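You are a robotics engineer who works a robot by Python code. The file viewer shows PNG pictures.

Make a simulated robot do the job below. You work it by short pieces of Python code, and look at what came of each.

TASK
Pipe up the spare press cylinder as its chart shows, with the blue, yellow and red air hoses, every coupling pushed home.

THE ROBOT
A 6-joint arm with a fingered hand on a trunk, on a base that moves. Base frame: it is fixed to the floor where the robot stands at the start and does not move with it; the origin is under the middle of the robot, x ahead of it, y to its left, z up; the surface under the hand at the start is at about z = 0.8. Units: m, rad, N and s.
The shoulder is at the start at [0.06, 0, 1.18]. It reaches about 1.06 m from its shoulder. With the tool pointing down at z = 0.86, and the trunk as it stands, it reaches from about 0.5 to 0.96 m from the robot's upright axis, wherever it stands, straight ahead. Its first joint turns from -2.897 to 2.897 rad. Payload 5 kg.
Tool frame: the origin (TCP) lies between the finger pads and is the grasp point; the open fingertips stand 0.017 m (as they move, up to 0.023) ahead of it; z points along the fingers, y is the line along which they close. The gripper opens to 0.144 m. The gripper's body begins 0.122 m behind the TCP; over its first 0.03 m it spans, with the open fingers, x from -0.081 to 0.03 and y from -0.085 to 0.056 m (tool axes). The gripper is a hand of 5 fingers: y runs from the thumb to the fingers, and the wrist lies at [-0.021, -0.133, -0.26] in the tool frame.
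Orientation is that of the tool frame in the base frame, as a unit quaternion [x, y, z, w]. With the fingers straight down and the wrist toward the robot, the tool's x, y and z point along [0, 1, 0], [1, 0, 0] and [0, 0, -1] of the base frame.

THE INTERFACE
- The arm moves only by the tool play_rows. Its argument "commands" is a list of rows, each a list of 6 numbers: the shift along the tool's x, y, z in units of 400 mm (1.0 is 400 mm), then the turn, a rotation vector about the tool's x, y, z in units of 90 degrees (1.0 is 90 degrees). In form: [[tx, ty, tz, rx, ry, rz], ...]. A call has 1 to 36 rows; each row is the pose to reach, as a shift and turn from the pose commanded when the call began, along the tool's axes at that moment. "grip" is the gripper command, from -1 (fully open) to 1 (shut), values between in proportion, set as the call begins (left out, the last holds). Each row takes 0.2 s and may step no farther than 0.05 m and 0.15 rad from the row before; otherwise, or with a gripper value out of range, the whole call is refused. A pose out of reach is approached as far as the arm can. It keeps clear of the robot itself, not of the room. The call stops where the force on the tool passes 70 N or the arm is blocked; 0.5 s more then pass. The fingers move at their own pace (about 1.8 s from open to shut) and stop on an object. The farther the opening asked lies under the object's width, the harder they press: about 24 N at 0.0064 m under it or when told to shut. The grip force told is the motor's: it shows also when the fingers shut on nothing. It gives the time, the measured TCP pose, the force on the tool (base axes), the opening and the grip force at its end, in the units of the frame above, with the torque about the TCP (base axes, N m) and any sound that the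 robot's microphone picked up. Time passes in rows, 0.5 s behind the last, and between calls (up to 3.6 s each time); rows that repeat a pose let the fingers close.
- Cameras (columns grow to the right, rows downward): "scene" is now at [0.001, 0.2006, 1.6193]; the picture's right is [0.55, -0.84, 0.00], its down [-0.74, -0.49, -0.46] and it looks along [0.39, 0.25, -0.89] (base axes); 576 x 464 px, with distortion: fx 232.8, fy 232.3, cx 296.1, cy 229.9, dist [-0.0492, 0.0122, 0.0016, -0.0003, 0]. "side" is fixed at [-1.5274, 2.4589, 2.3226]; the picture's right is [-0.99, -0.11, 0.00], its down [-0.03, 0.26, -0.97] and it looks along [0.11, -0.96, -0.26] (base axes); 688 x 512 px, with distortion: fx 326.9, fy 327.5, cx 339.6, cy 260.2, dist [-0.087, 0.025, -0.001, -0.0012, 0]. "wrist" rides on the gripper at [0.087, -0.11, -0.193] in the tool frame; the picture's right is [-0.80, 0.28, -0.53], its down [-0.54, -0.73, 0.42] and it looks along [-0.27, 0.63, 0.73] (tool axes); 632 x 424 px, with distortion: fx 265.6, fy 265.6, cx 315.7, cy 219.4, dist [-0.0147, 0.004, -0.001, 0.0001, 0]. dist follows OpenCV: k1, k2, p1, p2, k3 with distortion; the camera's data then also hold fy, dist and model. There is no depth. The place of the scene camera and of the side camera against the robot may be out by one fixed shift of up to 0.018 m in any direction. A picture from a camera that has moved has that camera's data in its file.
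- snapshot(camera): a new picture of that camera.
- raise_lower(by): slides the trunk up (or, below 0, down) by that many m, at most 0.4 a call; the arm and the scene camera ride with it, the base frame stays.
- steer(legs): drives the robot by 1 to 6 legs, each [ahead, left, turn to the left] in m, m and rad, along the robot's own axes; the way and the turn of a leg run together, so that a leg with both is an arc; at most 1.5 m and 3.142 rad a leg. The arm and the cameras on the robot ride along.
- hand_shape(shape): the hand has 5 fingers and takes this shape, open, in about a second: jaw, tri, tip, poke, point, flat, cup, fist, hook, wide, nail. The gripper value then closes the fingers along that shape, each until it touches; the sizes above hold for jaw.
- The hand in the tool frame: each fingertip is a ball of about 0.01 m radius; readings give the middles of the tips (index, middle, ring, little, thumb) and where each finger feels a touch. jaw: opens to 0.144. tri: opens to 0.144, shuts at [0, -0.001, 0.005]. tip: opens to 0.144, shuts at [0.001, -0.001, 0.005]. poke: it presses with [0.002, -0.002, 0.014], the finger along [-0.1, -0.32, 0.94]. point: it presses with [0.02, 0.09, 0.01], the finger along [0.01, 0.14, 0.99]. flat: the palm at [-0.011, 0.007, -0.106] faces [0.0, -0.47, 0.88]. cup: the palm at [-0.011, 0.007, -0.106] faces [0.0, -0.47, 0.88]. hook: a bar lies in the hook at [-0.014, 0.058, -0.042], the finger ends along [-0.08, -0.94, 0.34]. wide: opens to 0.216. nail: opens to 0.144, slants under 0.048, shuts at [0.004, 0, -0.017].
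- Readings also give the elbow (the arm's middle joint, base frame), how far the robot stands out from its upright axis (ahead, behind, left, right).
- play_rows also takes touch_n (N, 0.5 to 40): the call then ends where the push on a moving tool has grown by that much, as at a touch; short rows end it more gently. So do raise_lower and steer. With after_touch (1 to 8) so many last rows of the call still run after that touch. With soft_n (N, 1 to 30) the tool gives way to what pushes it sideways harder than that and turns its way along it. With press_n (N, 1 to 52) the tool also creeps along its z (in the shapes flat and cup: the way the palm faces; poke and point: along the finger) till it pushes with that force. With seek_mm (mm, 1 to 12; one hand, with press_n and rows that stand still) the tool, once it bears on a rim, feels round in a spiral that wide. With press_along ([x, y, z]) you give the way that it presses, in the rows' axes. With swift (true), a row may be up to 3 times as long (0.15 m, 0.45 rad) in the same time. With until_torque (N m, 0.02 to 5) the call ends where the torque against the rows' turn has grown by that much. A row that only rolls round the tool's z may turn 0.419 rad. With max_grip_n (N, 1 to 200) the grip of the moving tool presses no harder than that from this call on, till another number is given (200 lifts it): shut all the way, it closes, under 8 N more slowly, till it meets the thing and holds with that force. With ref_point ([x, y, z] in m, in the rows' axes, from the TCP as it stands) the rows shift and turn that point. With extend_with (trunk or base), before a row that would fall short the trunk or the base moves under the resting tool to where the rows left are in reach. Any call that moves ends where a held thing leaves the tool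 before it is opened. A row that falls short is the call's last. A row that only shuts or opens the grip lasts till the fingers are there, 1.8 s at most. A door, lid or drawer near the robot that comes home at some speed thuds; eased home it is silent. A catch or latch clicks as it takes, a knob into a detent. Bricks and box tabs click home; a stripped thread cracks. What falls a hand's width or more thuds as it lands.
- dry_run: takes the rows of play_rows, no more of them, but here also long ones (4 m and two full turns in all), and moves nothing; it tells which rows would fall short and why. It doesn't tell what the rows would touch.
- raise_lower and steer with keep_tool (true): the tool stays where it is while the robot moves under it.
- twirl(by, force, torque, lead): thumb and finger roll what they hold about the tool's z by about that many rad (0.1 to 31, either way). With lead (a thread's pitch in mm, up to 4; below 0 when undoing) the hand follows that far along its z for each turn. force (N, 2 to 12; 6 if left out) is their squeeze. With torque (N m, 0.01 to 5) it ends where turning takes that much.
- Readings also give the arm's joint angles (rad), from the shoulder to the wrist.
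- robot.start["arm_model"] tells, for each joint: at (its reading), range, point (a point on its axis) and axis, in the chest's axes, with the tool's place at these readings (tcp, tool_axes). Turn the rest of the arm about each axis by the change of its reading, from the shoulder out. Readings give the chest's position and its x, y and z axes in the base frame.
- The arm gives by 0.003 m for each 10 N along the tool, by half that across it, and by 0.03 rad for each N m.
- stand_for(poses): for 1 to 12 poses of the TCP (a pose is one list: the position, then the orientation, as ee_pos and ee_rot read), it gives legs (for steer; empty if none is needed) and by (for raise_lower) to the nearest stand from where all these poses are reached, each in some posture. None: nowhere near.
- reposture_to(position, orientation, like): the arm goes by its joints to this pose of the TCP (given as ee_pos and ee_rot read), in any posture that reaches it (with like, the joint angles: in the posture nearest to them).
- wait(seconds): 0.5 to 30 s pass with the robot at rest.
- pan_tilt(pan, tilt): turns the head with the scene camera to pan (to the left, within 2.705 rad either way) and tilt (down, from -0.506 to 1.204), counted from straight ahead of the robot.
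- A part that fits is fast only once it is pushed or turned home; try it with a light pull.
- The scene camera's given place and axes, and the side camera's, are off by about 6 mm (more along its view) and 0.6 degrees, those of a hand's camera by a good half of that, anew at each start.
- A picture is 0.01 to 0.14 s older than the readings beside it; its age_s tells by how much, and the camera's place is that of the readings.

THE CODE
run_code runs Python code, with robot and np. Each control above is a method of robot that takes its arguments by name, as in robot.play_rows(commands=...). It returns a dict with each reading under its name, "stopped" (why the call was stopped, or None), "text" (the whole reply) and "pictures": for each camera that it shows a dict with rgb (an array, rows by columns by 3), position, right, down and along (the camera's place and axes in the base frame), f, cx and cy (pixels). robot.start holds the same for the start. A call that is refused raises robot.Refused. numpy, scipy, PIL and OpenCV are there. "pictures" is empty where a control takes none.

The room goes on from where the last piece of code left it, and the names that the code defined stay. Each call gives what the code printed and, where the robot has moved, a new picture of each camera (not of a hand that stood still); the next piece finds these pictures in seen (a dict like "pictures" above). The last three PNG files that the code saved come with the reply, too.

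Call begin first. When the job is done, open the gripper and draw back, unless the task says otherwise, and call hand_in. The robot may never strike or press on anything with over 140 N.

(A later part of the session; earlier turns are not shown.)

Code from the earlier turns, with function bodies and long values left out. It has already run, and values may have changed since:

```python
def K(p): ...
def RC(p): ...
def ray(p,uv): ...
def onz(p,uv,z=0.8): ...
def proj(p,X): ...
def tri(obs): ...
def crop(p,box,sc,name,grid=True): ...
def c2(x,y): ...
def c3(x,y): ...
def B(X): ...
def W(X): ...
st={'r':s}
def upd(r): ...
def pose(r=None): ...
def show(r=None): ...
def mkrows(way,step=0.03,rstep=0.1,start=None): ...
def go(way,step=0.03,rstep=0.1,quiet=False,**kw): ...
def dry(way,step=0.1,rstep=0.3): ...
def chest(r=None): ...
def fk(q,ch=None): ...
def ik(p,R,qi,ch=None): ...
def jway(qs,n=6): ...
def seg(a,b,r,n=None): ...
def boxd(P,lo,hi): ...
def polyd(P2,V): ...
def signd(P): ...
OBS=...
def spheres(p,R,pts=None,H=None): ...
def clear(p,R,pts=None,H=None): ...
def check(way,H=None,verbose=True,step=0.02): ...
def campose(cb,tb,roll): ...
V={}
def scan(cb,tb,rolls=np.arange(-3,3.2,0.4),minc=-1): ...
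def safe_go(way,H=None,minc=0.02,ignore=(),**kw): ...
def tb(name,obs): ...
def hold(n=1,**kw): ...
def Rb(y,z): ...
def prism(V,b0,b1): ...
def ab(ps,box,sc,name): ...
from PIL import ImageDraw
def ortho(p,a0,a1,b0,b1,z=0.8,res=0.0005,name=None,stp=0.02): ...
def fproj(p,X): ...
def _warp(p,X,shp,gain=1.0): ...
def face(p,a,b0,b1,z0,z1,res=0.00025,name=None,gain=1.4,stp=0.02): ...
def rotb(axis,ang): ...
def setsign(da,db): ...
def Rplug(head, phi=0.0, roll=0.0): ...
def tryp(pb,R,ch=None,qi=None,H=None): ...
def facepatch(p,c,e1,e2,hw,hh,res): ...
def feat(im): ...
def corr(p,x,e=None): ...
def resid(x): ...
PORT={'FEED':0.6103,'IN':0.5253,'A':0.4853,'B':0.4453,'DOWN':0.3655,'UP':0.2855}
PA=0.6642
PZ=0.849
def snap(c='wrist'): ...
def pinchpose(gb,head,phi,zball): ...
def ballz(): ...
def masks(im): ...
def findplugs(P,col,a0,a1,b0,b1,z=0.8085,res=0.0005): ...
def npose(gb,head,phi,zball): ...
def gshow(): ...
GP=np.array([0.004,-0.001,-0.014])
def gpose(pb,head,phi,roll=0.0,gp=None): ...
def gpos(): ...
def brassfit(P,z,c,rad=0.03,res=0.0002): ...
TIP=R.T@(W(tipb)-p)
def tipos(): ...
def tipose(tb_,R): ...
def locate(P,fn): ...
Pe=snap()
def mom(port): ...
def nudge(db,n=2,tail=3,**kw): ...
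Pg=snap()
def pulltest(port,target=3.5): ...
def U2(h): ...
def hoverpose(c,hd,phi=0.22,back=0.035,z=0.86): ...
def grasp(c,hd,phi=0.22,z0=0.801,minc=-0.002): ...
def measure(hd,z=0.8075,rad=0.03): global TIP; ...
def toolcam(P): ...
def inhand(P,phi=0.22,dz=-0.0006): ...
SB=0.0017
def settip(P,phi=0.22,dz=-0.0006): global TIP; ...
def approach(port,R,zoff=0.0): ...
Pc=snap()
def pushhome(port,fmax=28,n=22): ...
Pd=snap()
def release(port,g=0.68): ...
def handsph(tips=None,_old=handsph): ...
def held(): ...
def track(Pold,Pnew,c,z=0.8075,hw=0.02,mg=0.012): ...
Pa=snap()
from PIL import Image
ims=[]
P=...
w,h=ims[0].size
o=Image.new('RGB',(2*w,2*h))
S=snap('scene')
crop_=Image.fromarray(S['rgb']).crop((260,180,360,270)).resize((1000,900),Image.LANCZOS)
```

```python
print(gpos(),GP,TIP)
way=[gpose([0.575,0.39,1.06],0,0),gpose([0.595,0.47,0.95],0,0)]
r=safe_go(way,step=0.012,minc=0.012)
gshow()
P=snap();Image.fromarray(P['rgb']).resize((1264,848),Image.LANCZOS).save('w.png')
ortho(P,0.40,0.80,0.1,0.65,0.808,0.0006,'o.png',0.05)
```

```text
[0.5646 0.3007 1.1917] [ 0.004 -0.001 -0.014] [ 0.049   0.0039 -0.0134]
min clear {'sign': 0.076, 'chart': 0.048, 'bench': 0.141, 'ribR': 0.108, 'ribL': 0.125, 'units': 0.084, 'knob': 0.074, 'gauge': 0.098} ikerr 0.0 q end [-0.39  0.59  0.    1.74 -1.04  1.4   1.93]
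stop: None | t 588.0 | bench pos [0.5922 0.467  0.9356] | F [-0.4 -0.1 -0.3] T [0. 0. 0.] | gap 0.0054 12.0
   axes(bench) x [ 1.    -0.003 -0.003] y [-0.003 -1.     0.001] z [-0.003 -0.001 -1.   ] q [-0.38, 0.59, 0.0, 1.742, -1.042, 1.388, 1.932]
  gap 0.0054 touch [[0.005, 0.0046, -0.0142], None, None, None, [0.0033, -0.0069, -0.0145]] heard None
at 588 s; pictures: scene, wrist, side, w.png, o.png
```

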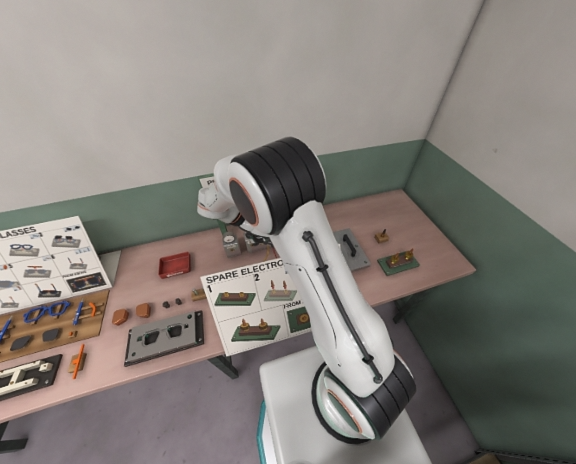

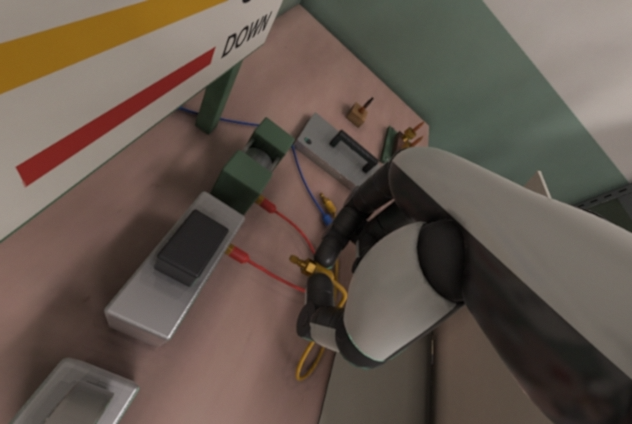

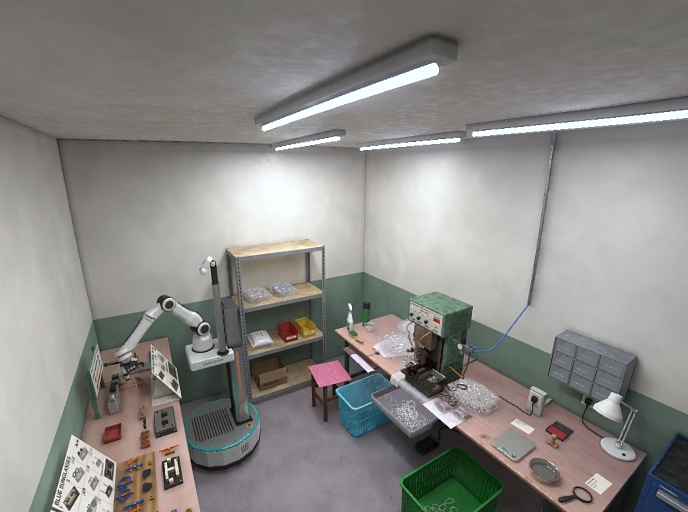

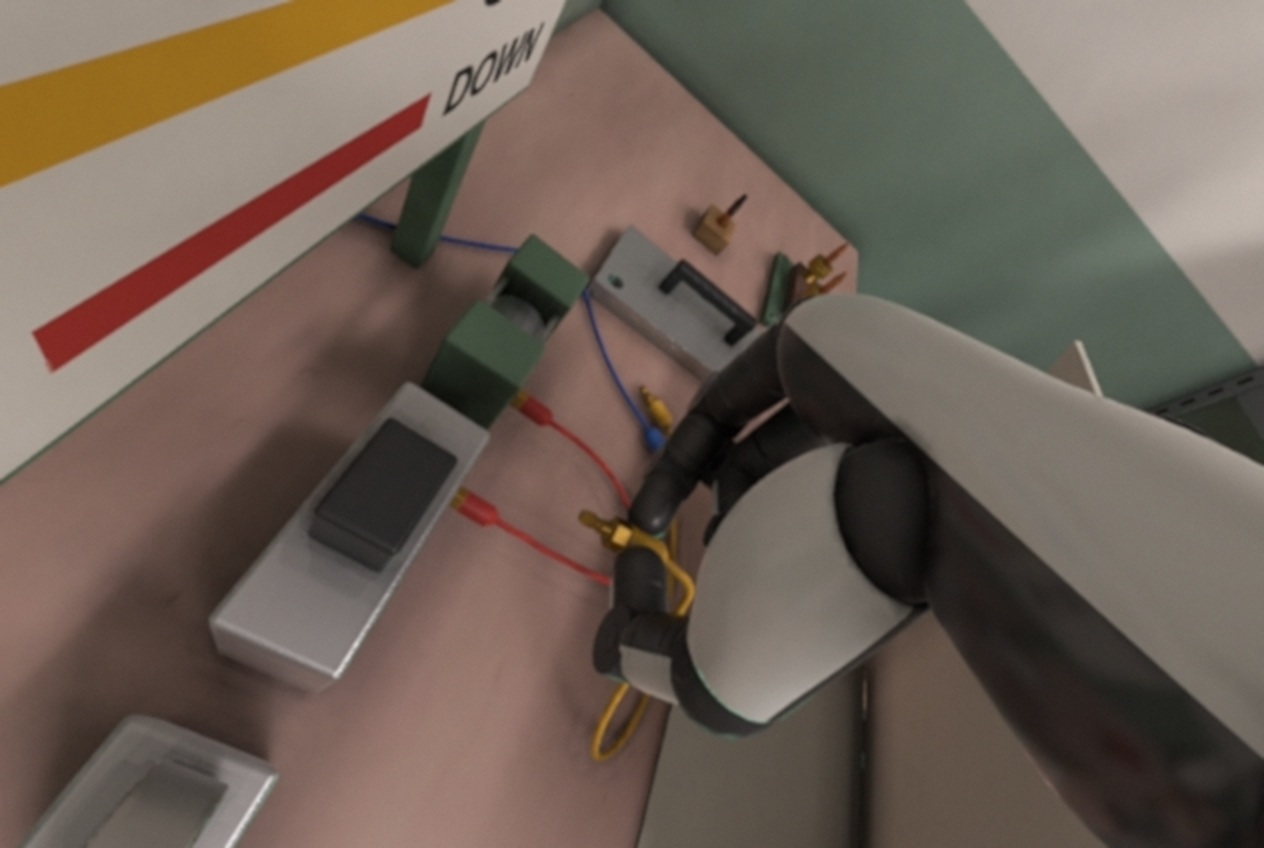

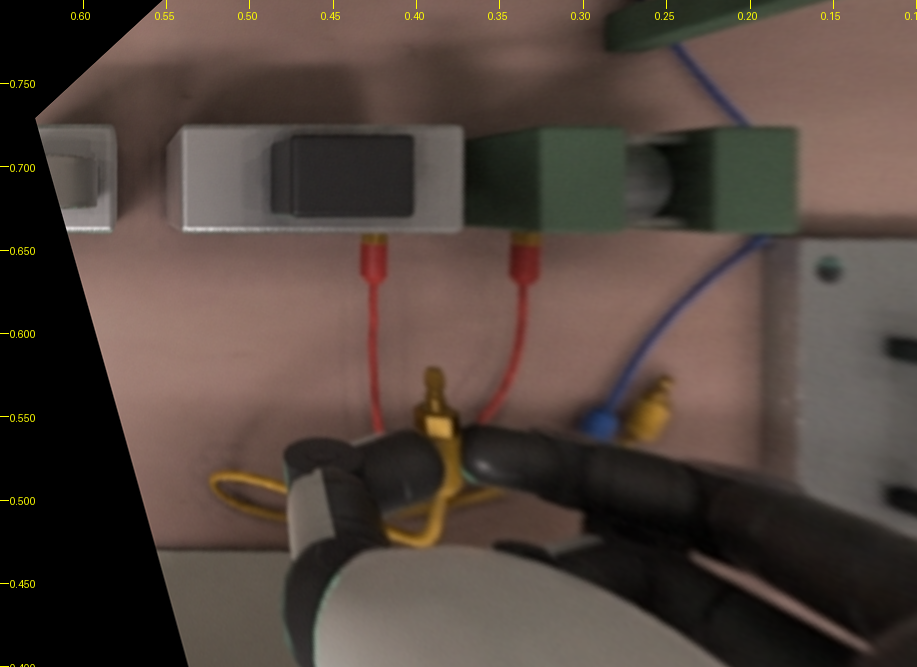

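```python
way=[gpose([0.603,0.51,0.87],0,0),gpose([0.603,0.52,0.825],0,0)]
r=safe_go(way,step=0.008,minc=0.004)
gshow()
P=snap();Image.fromarray(P['rgb']).resize((1264,848),Image.LANCZOS).save('w.png')
print(check([gpose([0.603,0.52,0.81],0,0),gpose([0.603,0.52,0.81],0,0.22)]))
```

```text
min clear {'sign': 0.075, 'chart': 0.04, 'legL': 0.062, 'bench': 0.016, 'wall': 0.142, 'ribR': 0.129, 'ribL': 0.091, 'foot': 0.085, 'units': 0.038, 'knob': 0.039, 'gauge': 0.041, 'wood': 0.098} ikerr 0.0 q end [-0.46  0.88  0.    1.6  -1.01  1.28  2.12]
stop: None | t 593.3 | bench pos [0.5985 0.5191 0.8095] | F [-0.3  0.2  0.1] T [0.03 0.01 0.02] | gap 0.0054 12.3
   axes(bench) x [ 1.    -0.003 -0.003] y [-0.003 -1.     0.001] z [-0.003 -0.001 -1.   ] q [-0.459, 0.885, 0.0, 1.597, -1.009, 1.279, 2.117]
  gap 0.0054 touch [[0.0049, 0.0052, -0.014], None, None, None, [0.0037, -0.0069, -0.0146]] heard None
min clear {'sign': 0.026, 'chart': 0.04, 'legL': 0.056, 'bench': 0.001, 'wall': 0.142, 'ribR': 0.139, 'ribL': 0.052, 'foot': 0.062, 'units': 0.032, 'knob': 0.039, 'gauge': 0.026, 'wood': 0.086} ikerr 0.0 q end [-0.51  0.86  0.    1.76 -1.16  1.08  2.55]
({'sign': 0.026363663524842866, 'chart': 0.04000000000000006, 'legR': 0.23038719573546929, 'legL': 0.056154619599876984, 'bench': 0.0012999999999997562, 'wall': 0.14200000000000004, 'wallR': 0.6754343210888566, 'shelf': 0.48450290595942497, 'ribR': 0.13860374766953132, 'ribL': 0.05217770250099039, 'foot': 0.06239234241782146, 'units': 0.032096698785040095, 'knob': 0.03900000000000006, 'gauge': 0.025999999999999714, 'plate': 0.26306003785714355, 'handle': 0.30653556752841027, 'block': 0.47497167439147464, 'green': 0.4399500432506393, 'wood': 0.08597331163793671, 'jig': 0.1732958131761097, 'tray': 0.1913672719436515, 'nuts': 0.4699001780940174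, 'tlegL': 0.20705619262613897, 'tlegR': 0.7024782787775483, 'floor': 0.8012999999999998}, np.float64(1.3270401433698513e-10), array([-0.5084,  0.8558,  0.    ,  1.7578, -1.1634,  1.0846,  2.547 ]))
at 593 s; pictures: scene, wrist, side, w.png
```

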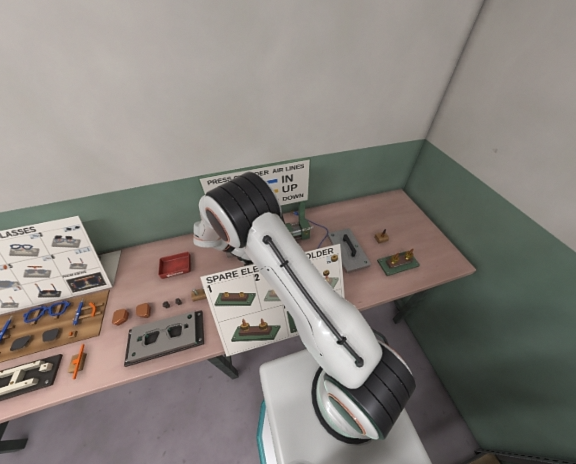

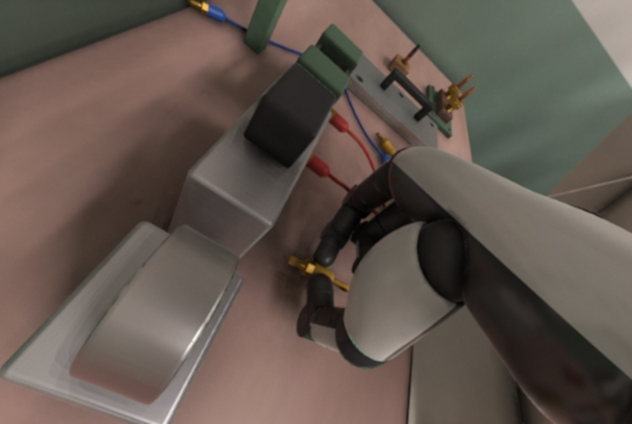

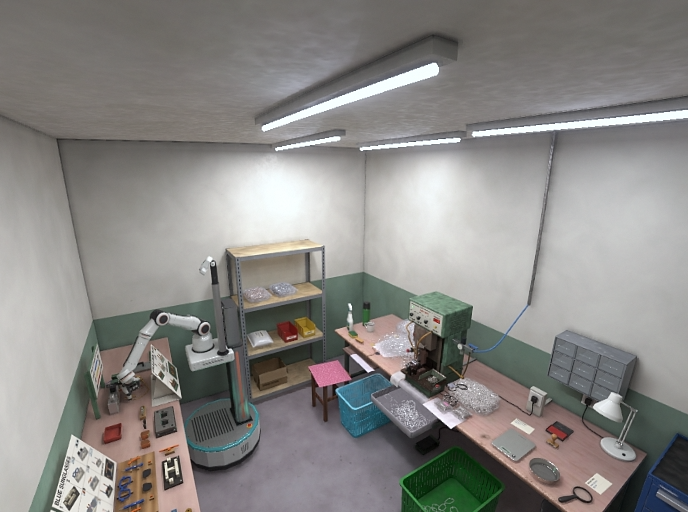

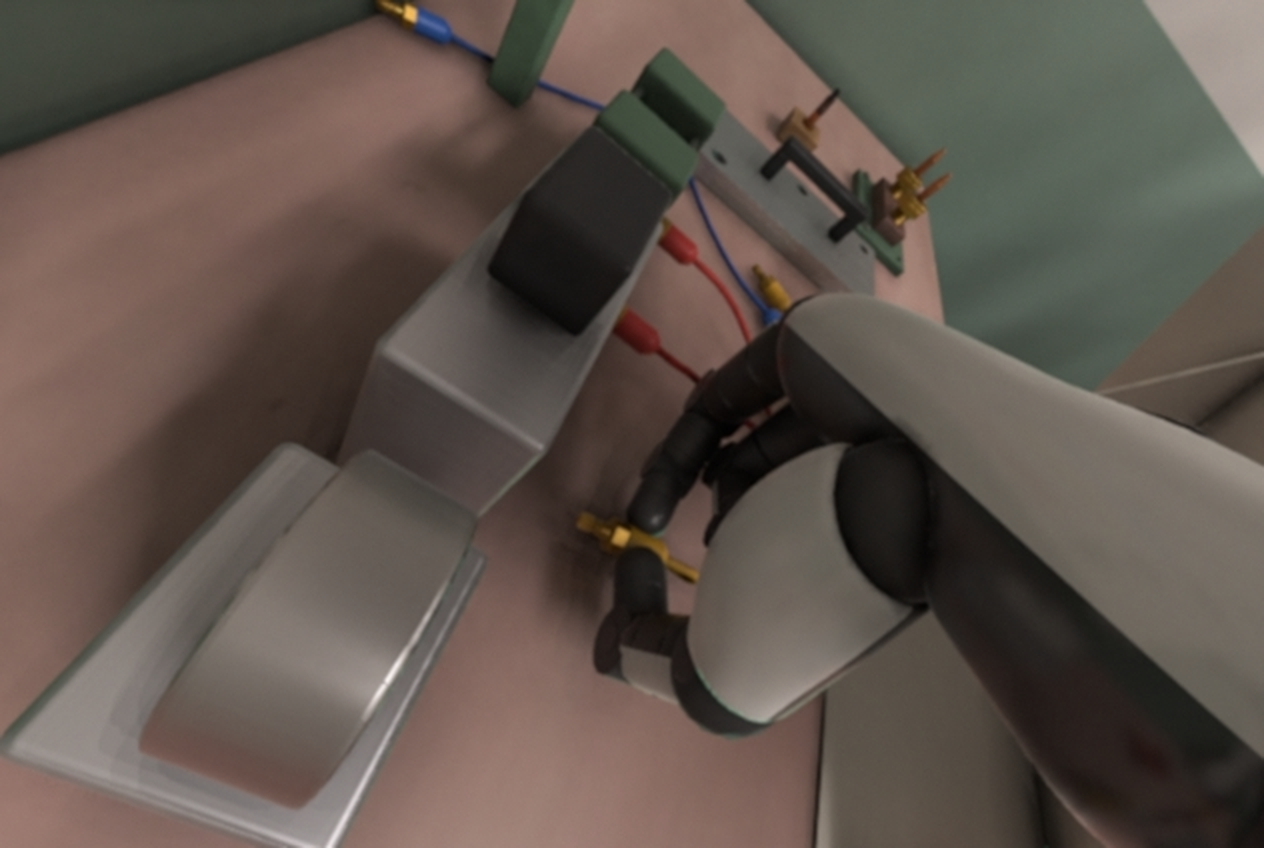

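```python
r=go([gpose([0.603,0.52,0.803],0,0)],step=0.001,touch_n=3);print(gpos())
hold(5,press_n=3,grip=1,max_grip_n=2);gshow();print(gpos())
r=go([gpose(gpos(),0,0.22)],rstep=0.015,press_n=3);gshow();print(gpos())
hold(4,press_n=3,grip=1,max_grip_n=6);gshow()
hold(4,grip=1,max_grip_n=14);gshow()
g=gpos()
r=go([gpose([g[0],g[1],0.83],0,0.22)],step=0.004);gshow()
P=snap();Image.fromarray(P['rgb']).resize((1264,848),Image.LANCZOS).save('w.png')
print(settip(P),TIP,tipos())
```

```text
stop: stopped in row 16: the force on the tool changed by as much as was asked; the commanded pose now lies on the row's line, as far along as the tool got | t 600.6 | bench pos [0.5985 0.5201 0.7985] | F [ 0.7 -0.5  2.1] T [0.01 0.02 0.  ] | gap 0.0064 12.1
   axes(bench) x [ 1.     0.006 -0.004] y [ 0.006 -1.    -0.001] z [-0.004  0.001 -1.   ] q [-0.461, 0.909, 0.0, 1.592, -1.011, 1.26, 2.131]
[0.6026 0.5211 0.8125]
  gap 0.0075 touch [[0.0039, 0.0057, -0.0138], None, None, None, [0.0032, -0.008, -0.0145]] heard None
[0.6028 0.521  0.8124]
stop: None | t 605.5 | bench pos [0.6019 0.5198 0.7972] | F [1.5 0.3 3.5] T [-0.04  0.03 -0.01] | gap 0.0079 2.1
   axes(bench) x [0.975 0.004 0.223] y [ 0.003 -1.     0.005] z [ 0.223 -0.004 -0.975] q [-0.508, 0.853, 0.0, 1.759, -1.169, 1.086, 2.548]
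  gap 0.0079 touch [[0.004, 0.0054, -0.0138], None, None, None, [0.0022, -0.008, -0.0157]] heard None
[0.6027 0.5209 0.8117]
  gap 0.0073 touch [[0.0042, 0.0052, -0.0141], None, None, None, [0.0034, -0.0077, -0.0148]] heard None
  gap 0.0067 touch [[0.0046, 0.0052, -0.0159], None, None, None, [0.0039, -0.0068, -0.0151]] heard None
stop: None | t 608.9 | bench pos [0.6023 0.5211 0.8146] | F [-0.6 -0.3 -0.4] T [0.02 0.04 0.01] | gap 0.0062 14.2
   axes(bench) x [ 0.975 -0.004  0.223] y [-0.004 -1.    -0.   ] z [ 0.223 -0.001 -0.975] q [-0.506, 0.813, 0.0, 1.773, -1.152, 1.103, 2.52]
  gap 0.0062 touch [[0.0045, 0.0058, -0.0133], None, None, None, [0.0036, -0.0059, -0.0145]] heard None
 tip ahead 0.0285 side 0.0013 width 0.0076 TIP [ 0.0317 -0.0023 -0.0072]
[[[121  93  84]
  [121  93  84]
  [120  93  84]
  ...
  [ 85  64  58]
  [ 85  64  58]
  [ 85  64  58]]

 [[121  93  84]
  [121  93  84]
  [121  93  84]
  ...
  [ 85  64  58]
  [ 85  64  58]
  [ 85  64  58]]

 [[121  93  85]
  [121  93  85]
  [121  93  85]
  ...
  [ 87  66  58]
  [ 87  66  58]
  [ 87  64  58]]

 ...

 [[157 126 115]
  [159 126 117]
  [160 127 118]
  ...
  [118  93  84]
  [118  93  84]
  [118  93  84]]

 [[157 124 115]
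  [159 126 115]
  [160 127 117]
  ...
  [117  93  84]
  [117  93  84]
  [117  93  84]]

 [[157 124 114]
  [159 126 115]
  [159 126 117]
  ...
  [117  91  82]
  [117  91  82]
  [117  91  82]]] [ 0.0317 -0.0006 -0.0072] [0.6315 0.5215 0.8287]
at 609 s; pictures: scene, wrist, side, w.png
```

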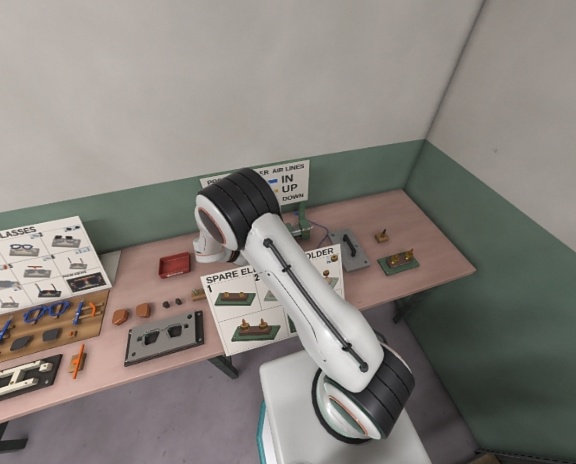

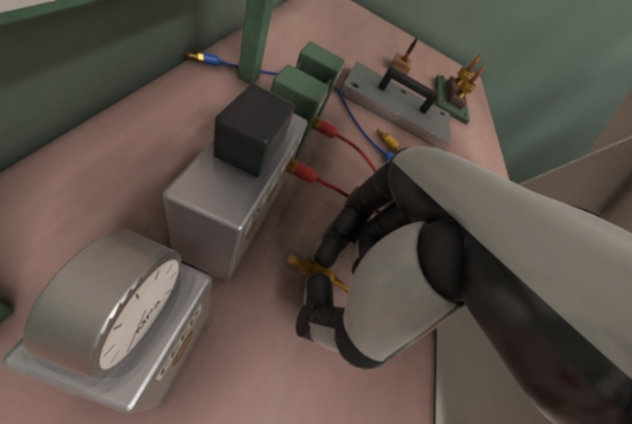

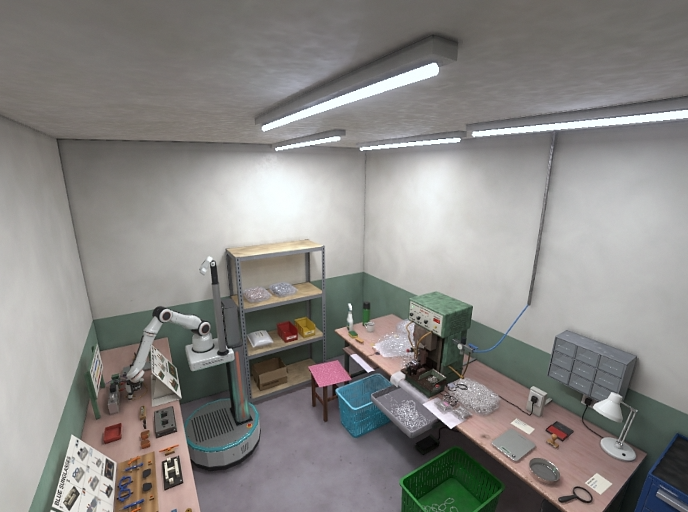

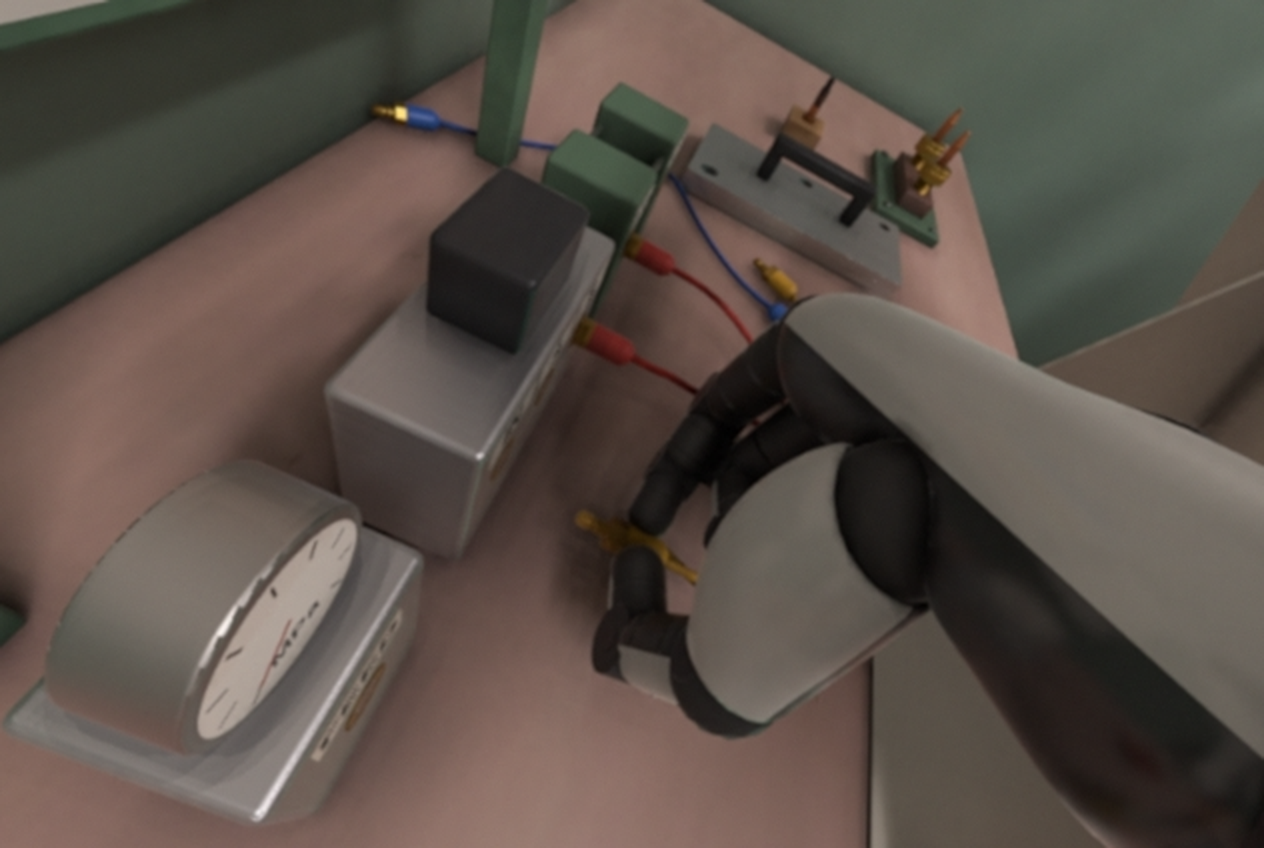

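```python
print(SB)
pics={k:v for k,v in globals().items() if isinstance(v,dict) and 'rgb' in v and 'pose' in v}
for k,v in pics.items(): print(k,B(v['pose'][0]),B(v['pose'][1][:,2]).round(2))
for k,v in V.items():
    if isinstance(v,dict) and 'pose' in v: print('V',k,B(v['pose'][0]),B(v['pose'][1][:,2]).round(2))
PY1=P
ims=[Image.fromarray(inhand(P,ph)[1]) for ph in (0.22,0.0)]
c=Image.fromarray(P['rgb']).crop((275,240,365,310)).resize((900,700),Image.BICUBIC);c.save('w.png')
w,h=ims[0].size;o=Image.new('RGB',(2*w,h));o.paste(ims[0],(0,0));o.paste(ims[1],(w,0));o.save('o.png')
```

```text
0.0017
P [0.6023 0.5211 0.8146] [ 0.22 -0.   -0.97]
Pa [0.5606 0.3    1.1778] [ 0.    0.01 -1.  ]
Pb [0.6887 0.0289 0.8187] [ 0.    0.05 -1.  ]
P2 [ 0.6494 -0.005   0.806 ] [ 0.06  0.2  -0.98]
P3_ [0.3501 0.1196 0.8853] [-0. -0. -1.]
Pc [0.6357 0.3627 0.8325] [ 0.22 -0.   -0.98]
Pd [0.6438 0.3641 0.8367] [ 0.22 -0.   -0.98]
Pe [0.6475 0.4431 0.8362] [ 0.22 -0.   -0.98]
P_ [0.5975 0.5607 0.8714] [ 0.26 -0.   -0.97]
Pf [0.6482 0.4435 0.8374] [ 0.22 -0.   -0.98]
Pg [0.6515 0.4447 0.8373] [ 0.22  0.   -0.98]
Ph [0.6437 0.3647 0.8394] [ 0.22 -0.   -0.98]
Pi [0.6033 0.3639 0.8905] [ 0.22  0.   -0.98]
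Q [0. 0. 0.] [0. 0. 1.]
Pold [0.6847 0.0006 0.8746] [ 0.    0.05 -1.  ]
V red0 [0.3443 0.0893 0.8591] [ 0.03 -0.09 -1.  ]
V red1 [0.3501 0.1196 0.8853] [-0. -0. -1.]
 tip ahead 0.0285 side 0.0013 width 0.0076 TIP [ 0.0317 -0.0023 -0.0072]
 tip ahead 0.0295 side 0.0044 width 0.0073 TIP [ 0.0335 -0.0054 -0.0134]
at 609 s; pictures: w.png, o.png
```

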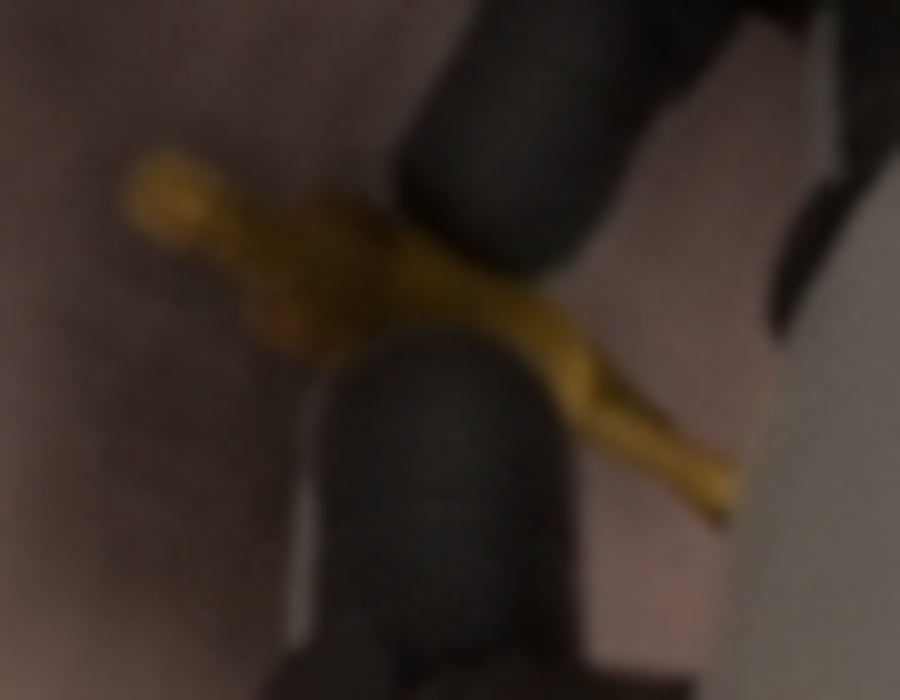

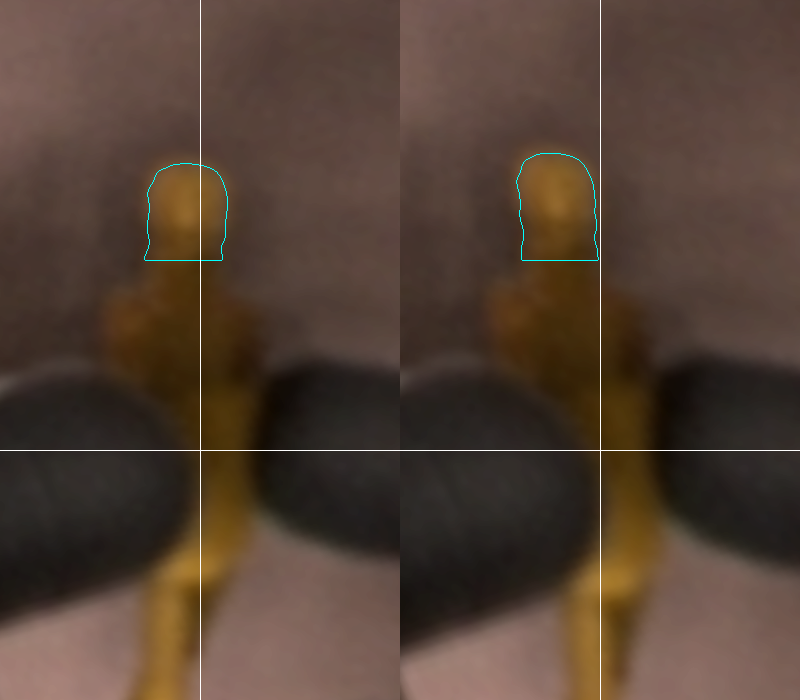

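```python
ims=[]
for Pk in (Pc,Pd,Pe,Pg,Pa,PY1):
    try: ims.append(Image.fromarray(inhand(Pk,0.22)[1]).resize((240,420)))
    except Exception as e: print(e)
w,h=ims[0].size;o=Image.new('RGB',(6*w,h))
for i,m in enumerate(ims): o.paste(m,(i*w,0))
o.save('o.png')
o=Image.new('RGB',(3*450,2*350))
for i,Pk in enumerate((Pc,Pd,Pe,Pg,Pa,PY1)):
    o.paste(Image.fromarray(np.clip(Pk['rgb']*1.5,0,255).astype(np.uint8)).crop((275,240,365,310)).resize((450,350),Image.BICUBIC),((i%3)*450,(i//3)*350))
o.save('w.png')
```

```text
tip ahead 0.0255 side 0.0018 width 0.0073 TIP [ 0.0288 -0.0028 -0.0078]
 tip ahead 0.0364 side 0.0057 width 0.0034 TIP [ 0.0394 -0.0067 -0.0055]
 tip ahead 0.0406 side -0.0006 width 0.0105 TIP [ 0.0435 -0.0004 -0.0046]
 tip ahead 0.0334 side -0.0056 width 0.0065 TIP [ 0.0365  0.0046 -0.0061]
 tip ahead 0.0272 side -0.0001 width 0.006 TIP [ 0.0304 -0.0009 -0.0075]
 tip ahead 0.0285 side 0.0013 width 0.0076 TIP [ 0.0317 -0.0023 -0.0072]
at 609 s; pictures: o.png, w.png
```

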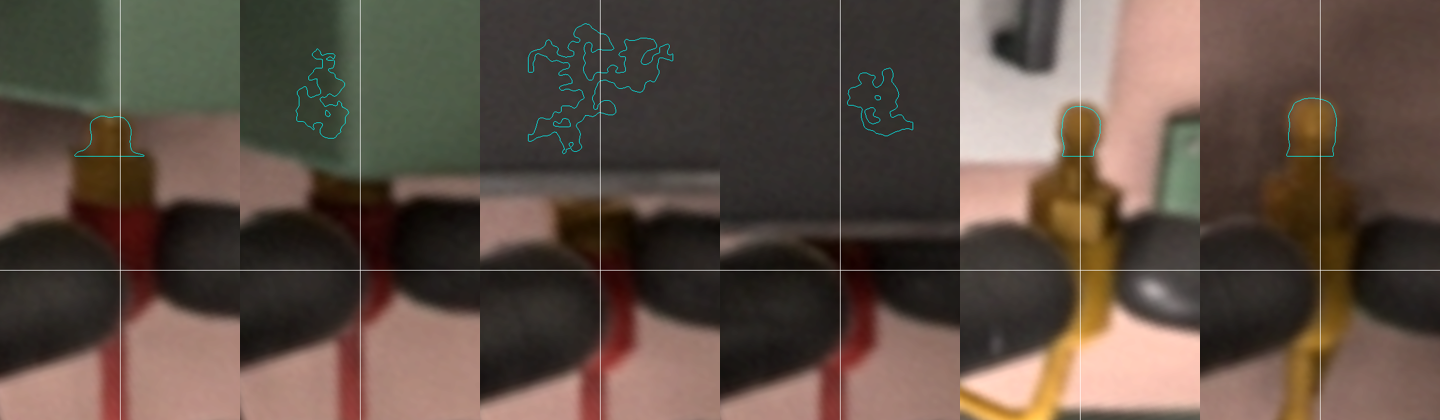

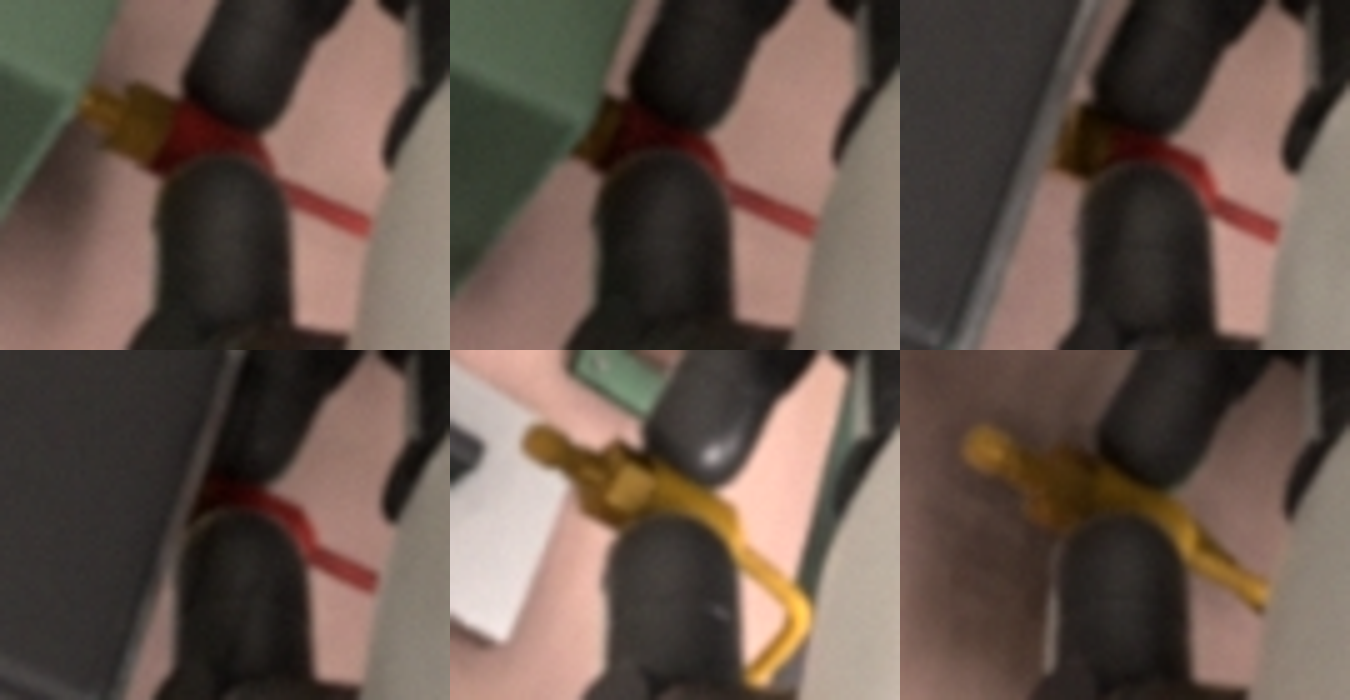

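```python
print(np.array(st['r']['fingertips']))
def segd(P,pts,rad):
    pts=np.array(pts);d=np.full(len(P),9.)
    for u,v in zip(pts[:-1],pts[1:]):
        t=np.clip((P-u)@(v-u)/((v-u)@(v-u)),0,1);d=np.minimum(d,np.linalg.norm(P-u-t[:,None]*(v-u),axis=1))
    return d-rad
def plugobs(port): return lambda P:segd(P,[[PA,PORT[port],PZ],[PA-0.026,PORT[port],PZ]],0.0075)
OBS['pB']=plugobs('B');OBS['pDOWN']=plugobs('DOWN')
for roll in (0,0.1,0.2,-0.1):
    R=Rplug(0,0.22,roll);p,R=tipose([PA+0.014,PORT['A'],PZ],R)
    c=clear(p,R);print(roll,{k:round(v,3) for k,v in c.items() if v<0.04},B(R[:,2]))
```

```text
[[ 0.0045  0.0121 -0.0161]
 [-0.0122 -0.0028 -0.0831]
 [-0.0358 -0.0065 -0.0932]
 [-0.0535 -0.0081 -0.1014]
 [ 0.0034 -0.0154 -0.0179]]
0 {'chart': 0.034, 'units': 0.003, 'knob': 0.017, 'pB': -0.003} [ 0.2182  0.     -0.9759]
0.1 {'chart': 0.034, 'bench': 0.039, 'units': 0.003, 'knob': 0.017, 'pB': -0.007} [ 0.2182  0.0974 -0.971 ]
0.2 {'chart': 0.034, 'bench': 0.038, 'units': 0.003, 'knob': 0.017, 'pB': -0.011, 'pDOWN': 0.039} [ 0.2182  0.1939 -0.9564]
-0.1 {'chart': 0.034, 'bench': 0.04, 'units': 0.003, 'knob': 0.017, 'gauge': 0.038, 'pB': 0.0} [ 0.2182 -0.0974 -0.971 ]
at 609 s; pictures: none, as the robot has not moved
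```

```python
for roll in (-0.15,-0.2,-0.25,-0.3,-0.35):
    R=Rplug(0,0.22,roll);p,R=tipose([PA+0.014,PORT['A'],PZ],R)
    q,e=ik(p,R,np.array(st['r']['joint angles']))
    c=clear(p,R,fk(q)[2]);print(roll,{k:round(v,3) for k,v in c.items() if v<0.04},q.round(2),round(e,4))
Q=toolcam(PY1)
im=Image.fromarray(np.clip(PY1['rgb']*2.2,0,255).astype(np.uint8)).crop((270,130,450,360)).resize((900,1150),Image.BICUBIC);d=ImageDraw.Draw(im)
H=handsph()
for h in H:
    if h[3]<0.016:
        uv=np.array(proj(Q,h[:3])).ravel();dist=(h[:3]-Q['position'])@Q['along'];rr=h[3]/dist*265*5
        x,y=(uv[0]-270+0.5)*5,(uv[1]-130+0.5)*5;d.ellipse([x-rr,y-rr,x+rr,y+rr],outline=(0,255,255))
im.save('w.png')
```

```text
-0.15 {'chart': 0.034, 'bench': 0.037, 'units': 0.003, 'knob': 0.016, 'gauge': 0.037, 'pB': 0.002} [-0.47  0.89  0.    1.62 -1.29  1.3   2.38] 0.0
-0.2 {'chart': 0.034, 'bench': 0.035, 'units': 0.003, 'knob': 0.015, 'gauge': 0.036, 'pB': 0.003} [-0.48  0.92  0.    1.59 -1.33  1.37  2.37] 0.0
-0.25 {'chart': 0.034, 'bench': 0.033, 'units': 0.003, 'knob': 0.015, 'gauge': 0.034, 'pB': 0.005} [-0.5   0.95  0.    1.56 -1.37  1.43  2.35] 0.0
-0.3 {'chart': 0.034, 'bench': 0.031, 'units': 0.003, 'knob': 0.014, 'gauge': 0.033, 'pB': 0.006} [-0.51  0.98  0.    1.53 -1.41  1.49  2.33] 0.0
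-0.35 {'chart': 0.034, 'bench': 0.029, 'units': 0.003, 'knob': 0.014, 'gauge': 0.03, 'pB': 0.008} [-0.53  1.01  0.    1.51 -1.45  1.55  2.31] 0.0
at 609 s; pictures: w.png
```

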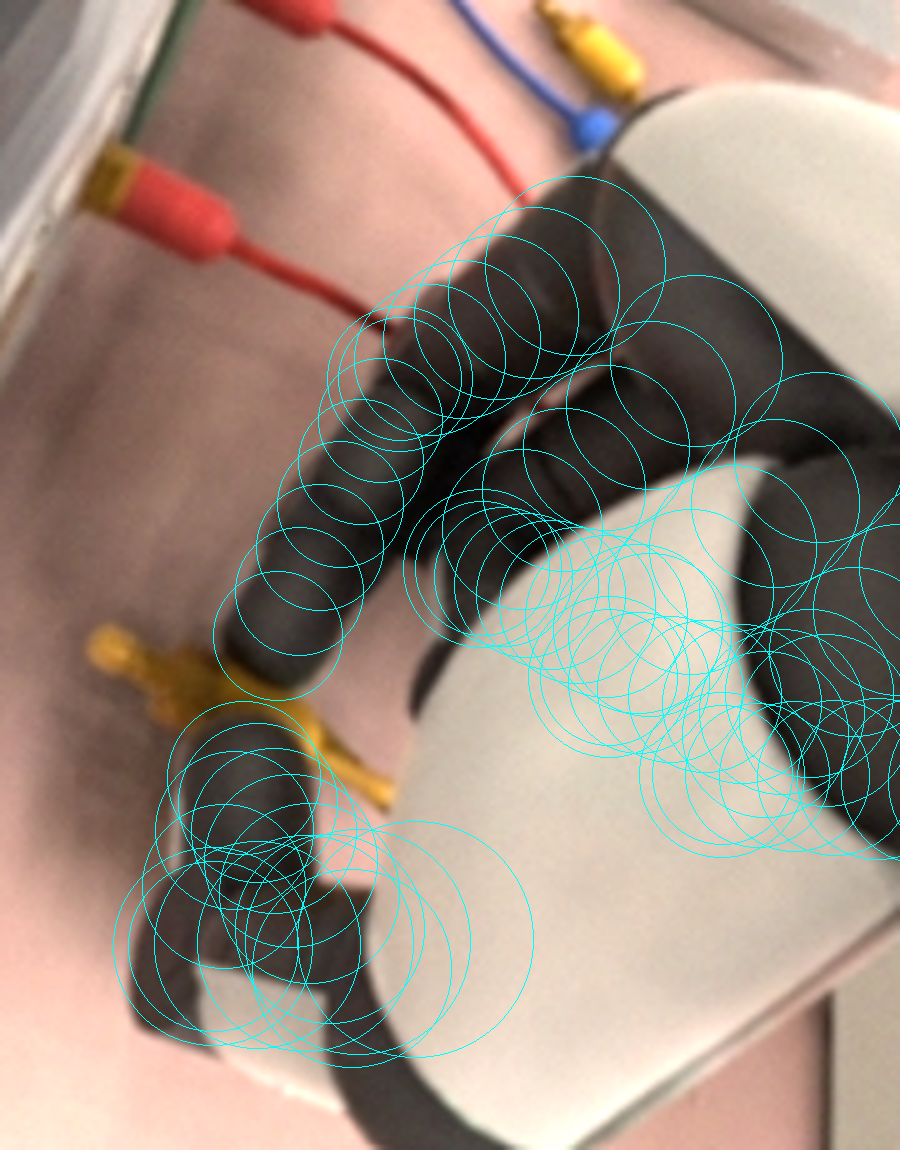

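```python
RI=Rplug(0,0.22,-0.25)
r=safe_go([tipose([PA-0.03,0.51,PZ],Rplug(0,0.22,-0.2)),tipose([PA-0.014,PORT['A'],PZ],RI)],step=0.006,rstep=0.04,minc=0.004)
gshow()
P=snap();settip(P);print(tipos())
Image.fromarray(np.clip(P['rgb']*1.5,0,255).astype(np.uint8)).crop((220,170,400,330)).resize((1080,960),Image.BICUBIC).save('w.png')
```

```text
min clear {'sign': 0.03, 'chart': 0.062, 'legL': 0.085, 'bench': 0.025, 'ribR': 0.142, 'ribL': 0.061, 'foot': 0.077, 'units': 0.031, 'knob': 0.042, 'gauge': 0.047, 'wood': 0.093, 'pB': 0.01, 'pDOWN': 0.062} ikerr 0.0 q end [-0.52  0.9   0.    1.66 -1.36  1.4   2.41]
stop: None | t 611.7 | bench pos [0.6203 0.48   0.8372] | F [-0.7  0.2 -0.8] T [-0.   -0.04  0.01] | gap 0.0062 14.0
   axes(bench) x [0.977 0.054 0.205] y [ 0.003 -0.97   0.243] z [ 0.212 -0.237 -0.948] q [-0.511, 0.894, 0.0, 1.667, -1.354, 1.391, 2.405]
  gap 0.0062 touch [[0.0037, 0.0046, -0.0139], None, None, None, [0.0032, -0.0066, -0.0149]] heard None
 tip ahead 0.0284 side 0.0013 width 0.0072 TIP [ 0.0316 -0.0023 -0.0072]
[0.6496 0.4841 0.8504]
at 612 s; pictures: scene, wrist, side, w.png
```

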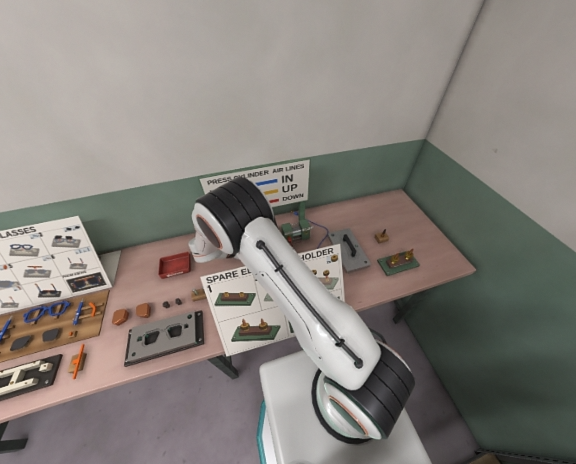

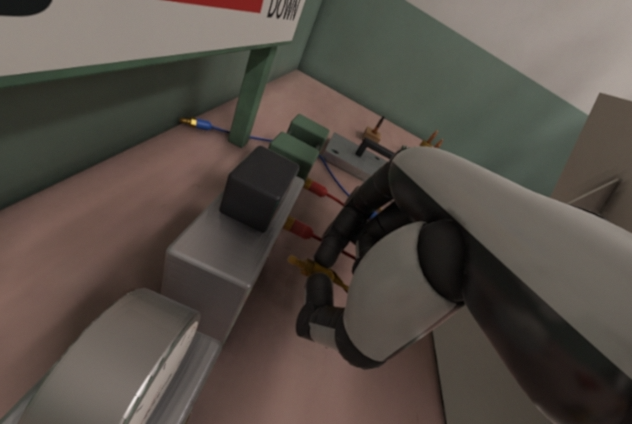

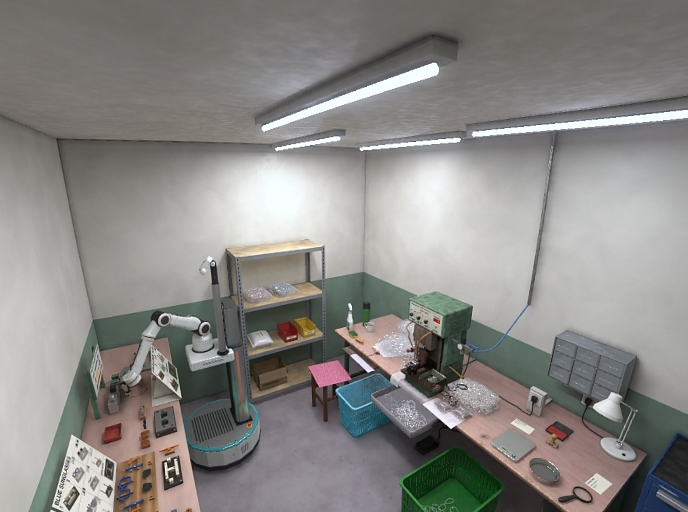

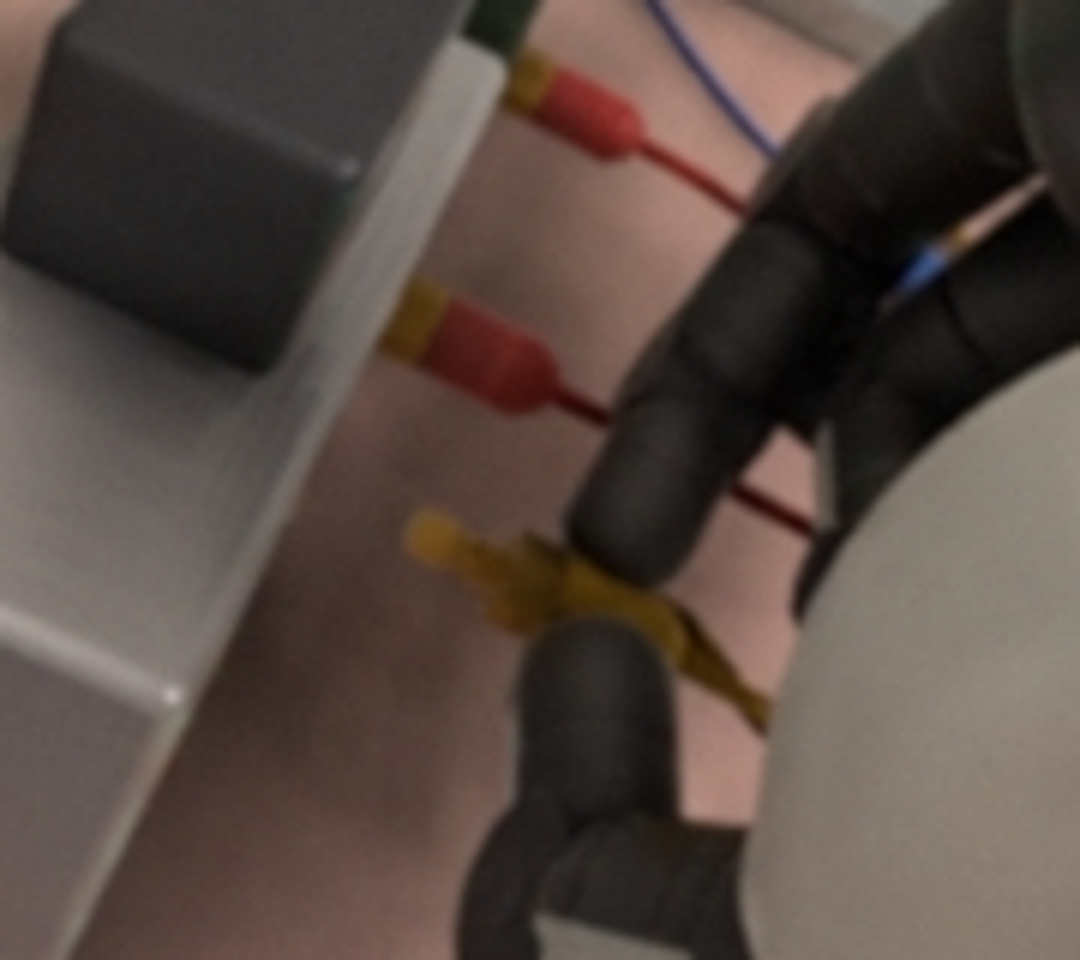

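```python
d=approach('A',RI);print('depth',d)
P=snap()
Image.fromarray(np.clip(P['rgb']*1.5,0,255).astype(np.uint8)).crop((220,170,400,330)).resize((1080,960),Image.BICUBIC).save('w.png')
```

```text
at [0.6595 0.485  0.8475]
  tip [0.6672 0.4853 0.8479] F [-1.  -0.9  1.1] M [-0.02   0.011  0.004] gap 0.0056 heard None stopped in row 19: the force on the tool changed by as much as was asked; the commanded pose now lies on the row's line, as far along as the tool got [ 0.0045  0.0121 -0.0161  0.004  -0.015  -0.0171]
  gap 0.0056 touch [[0.0042, 0.0051, -0.0124], None, None, None, [0.0032, -0.0077, -0.0152]] heard None
depth 0.0029998270422239015
at 617 s; pictures: scene, wrist, side, w.png
```

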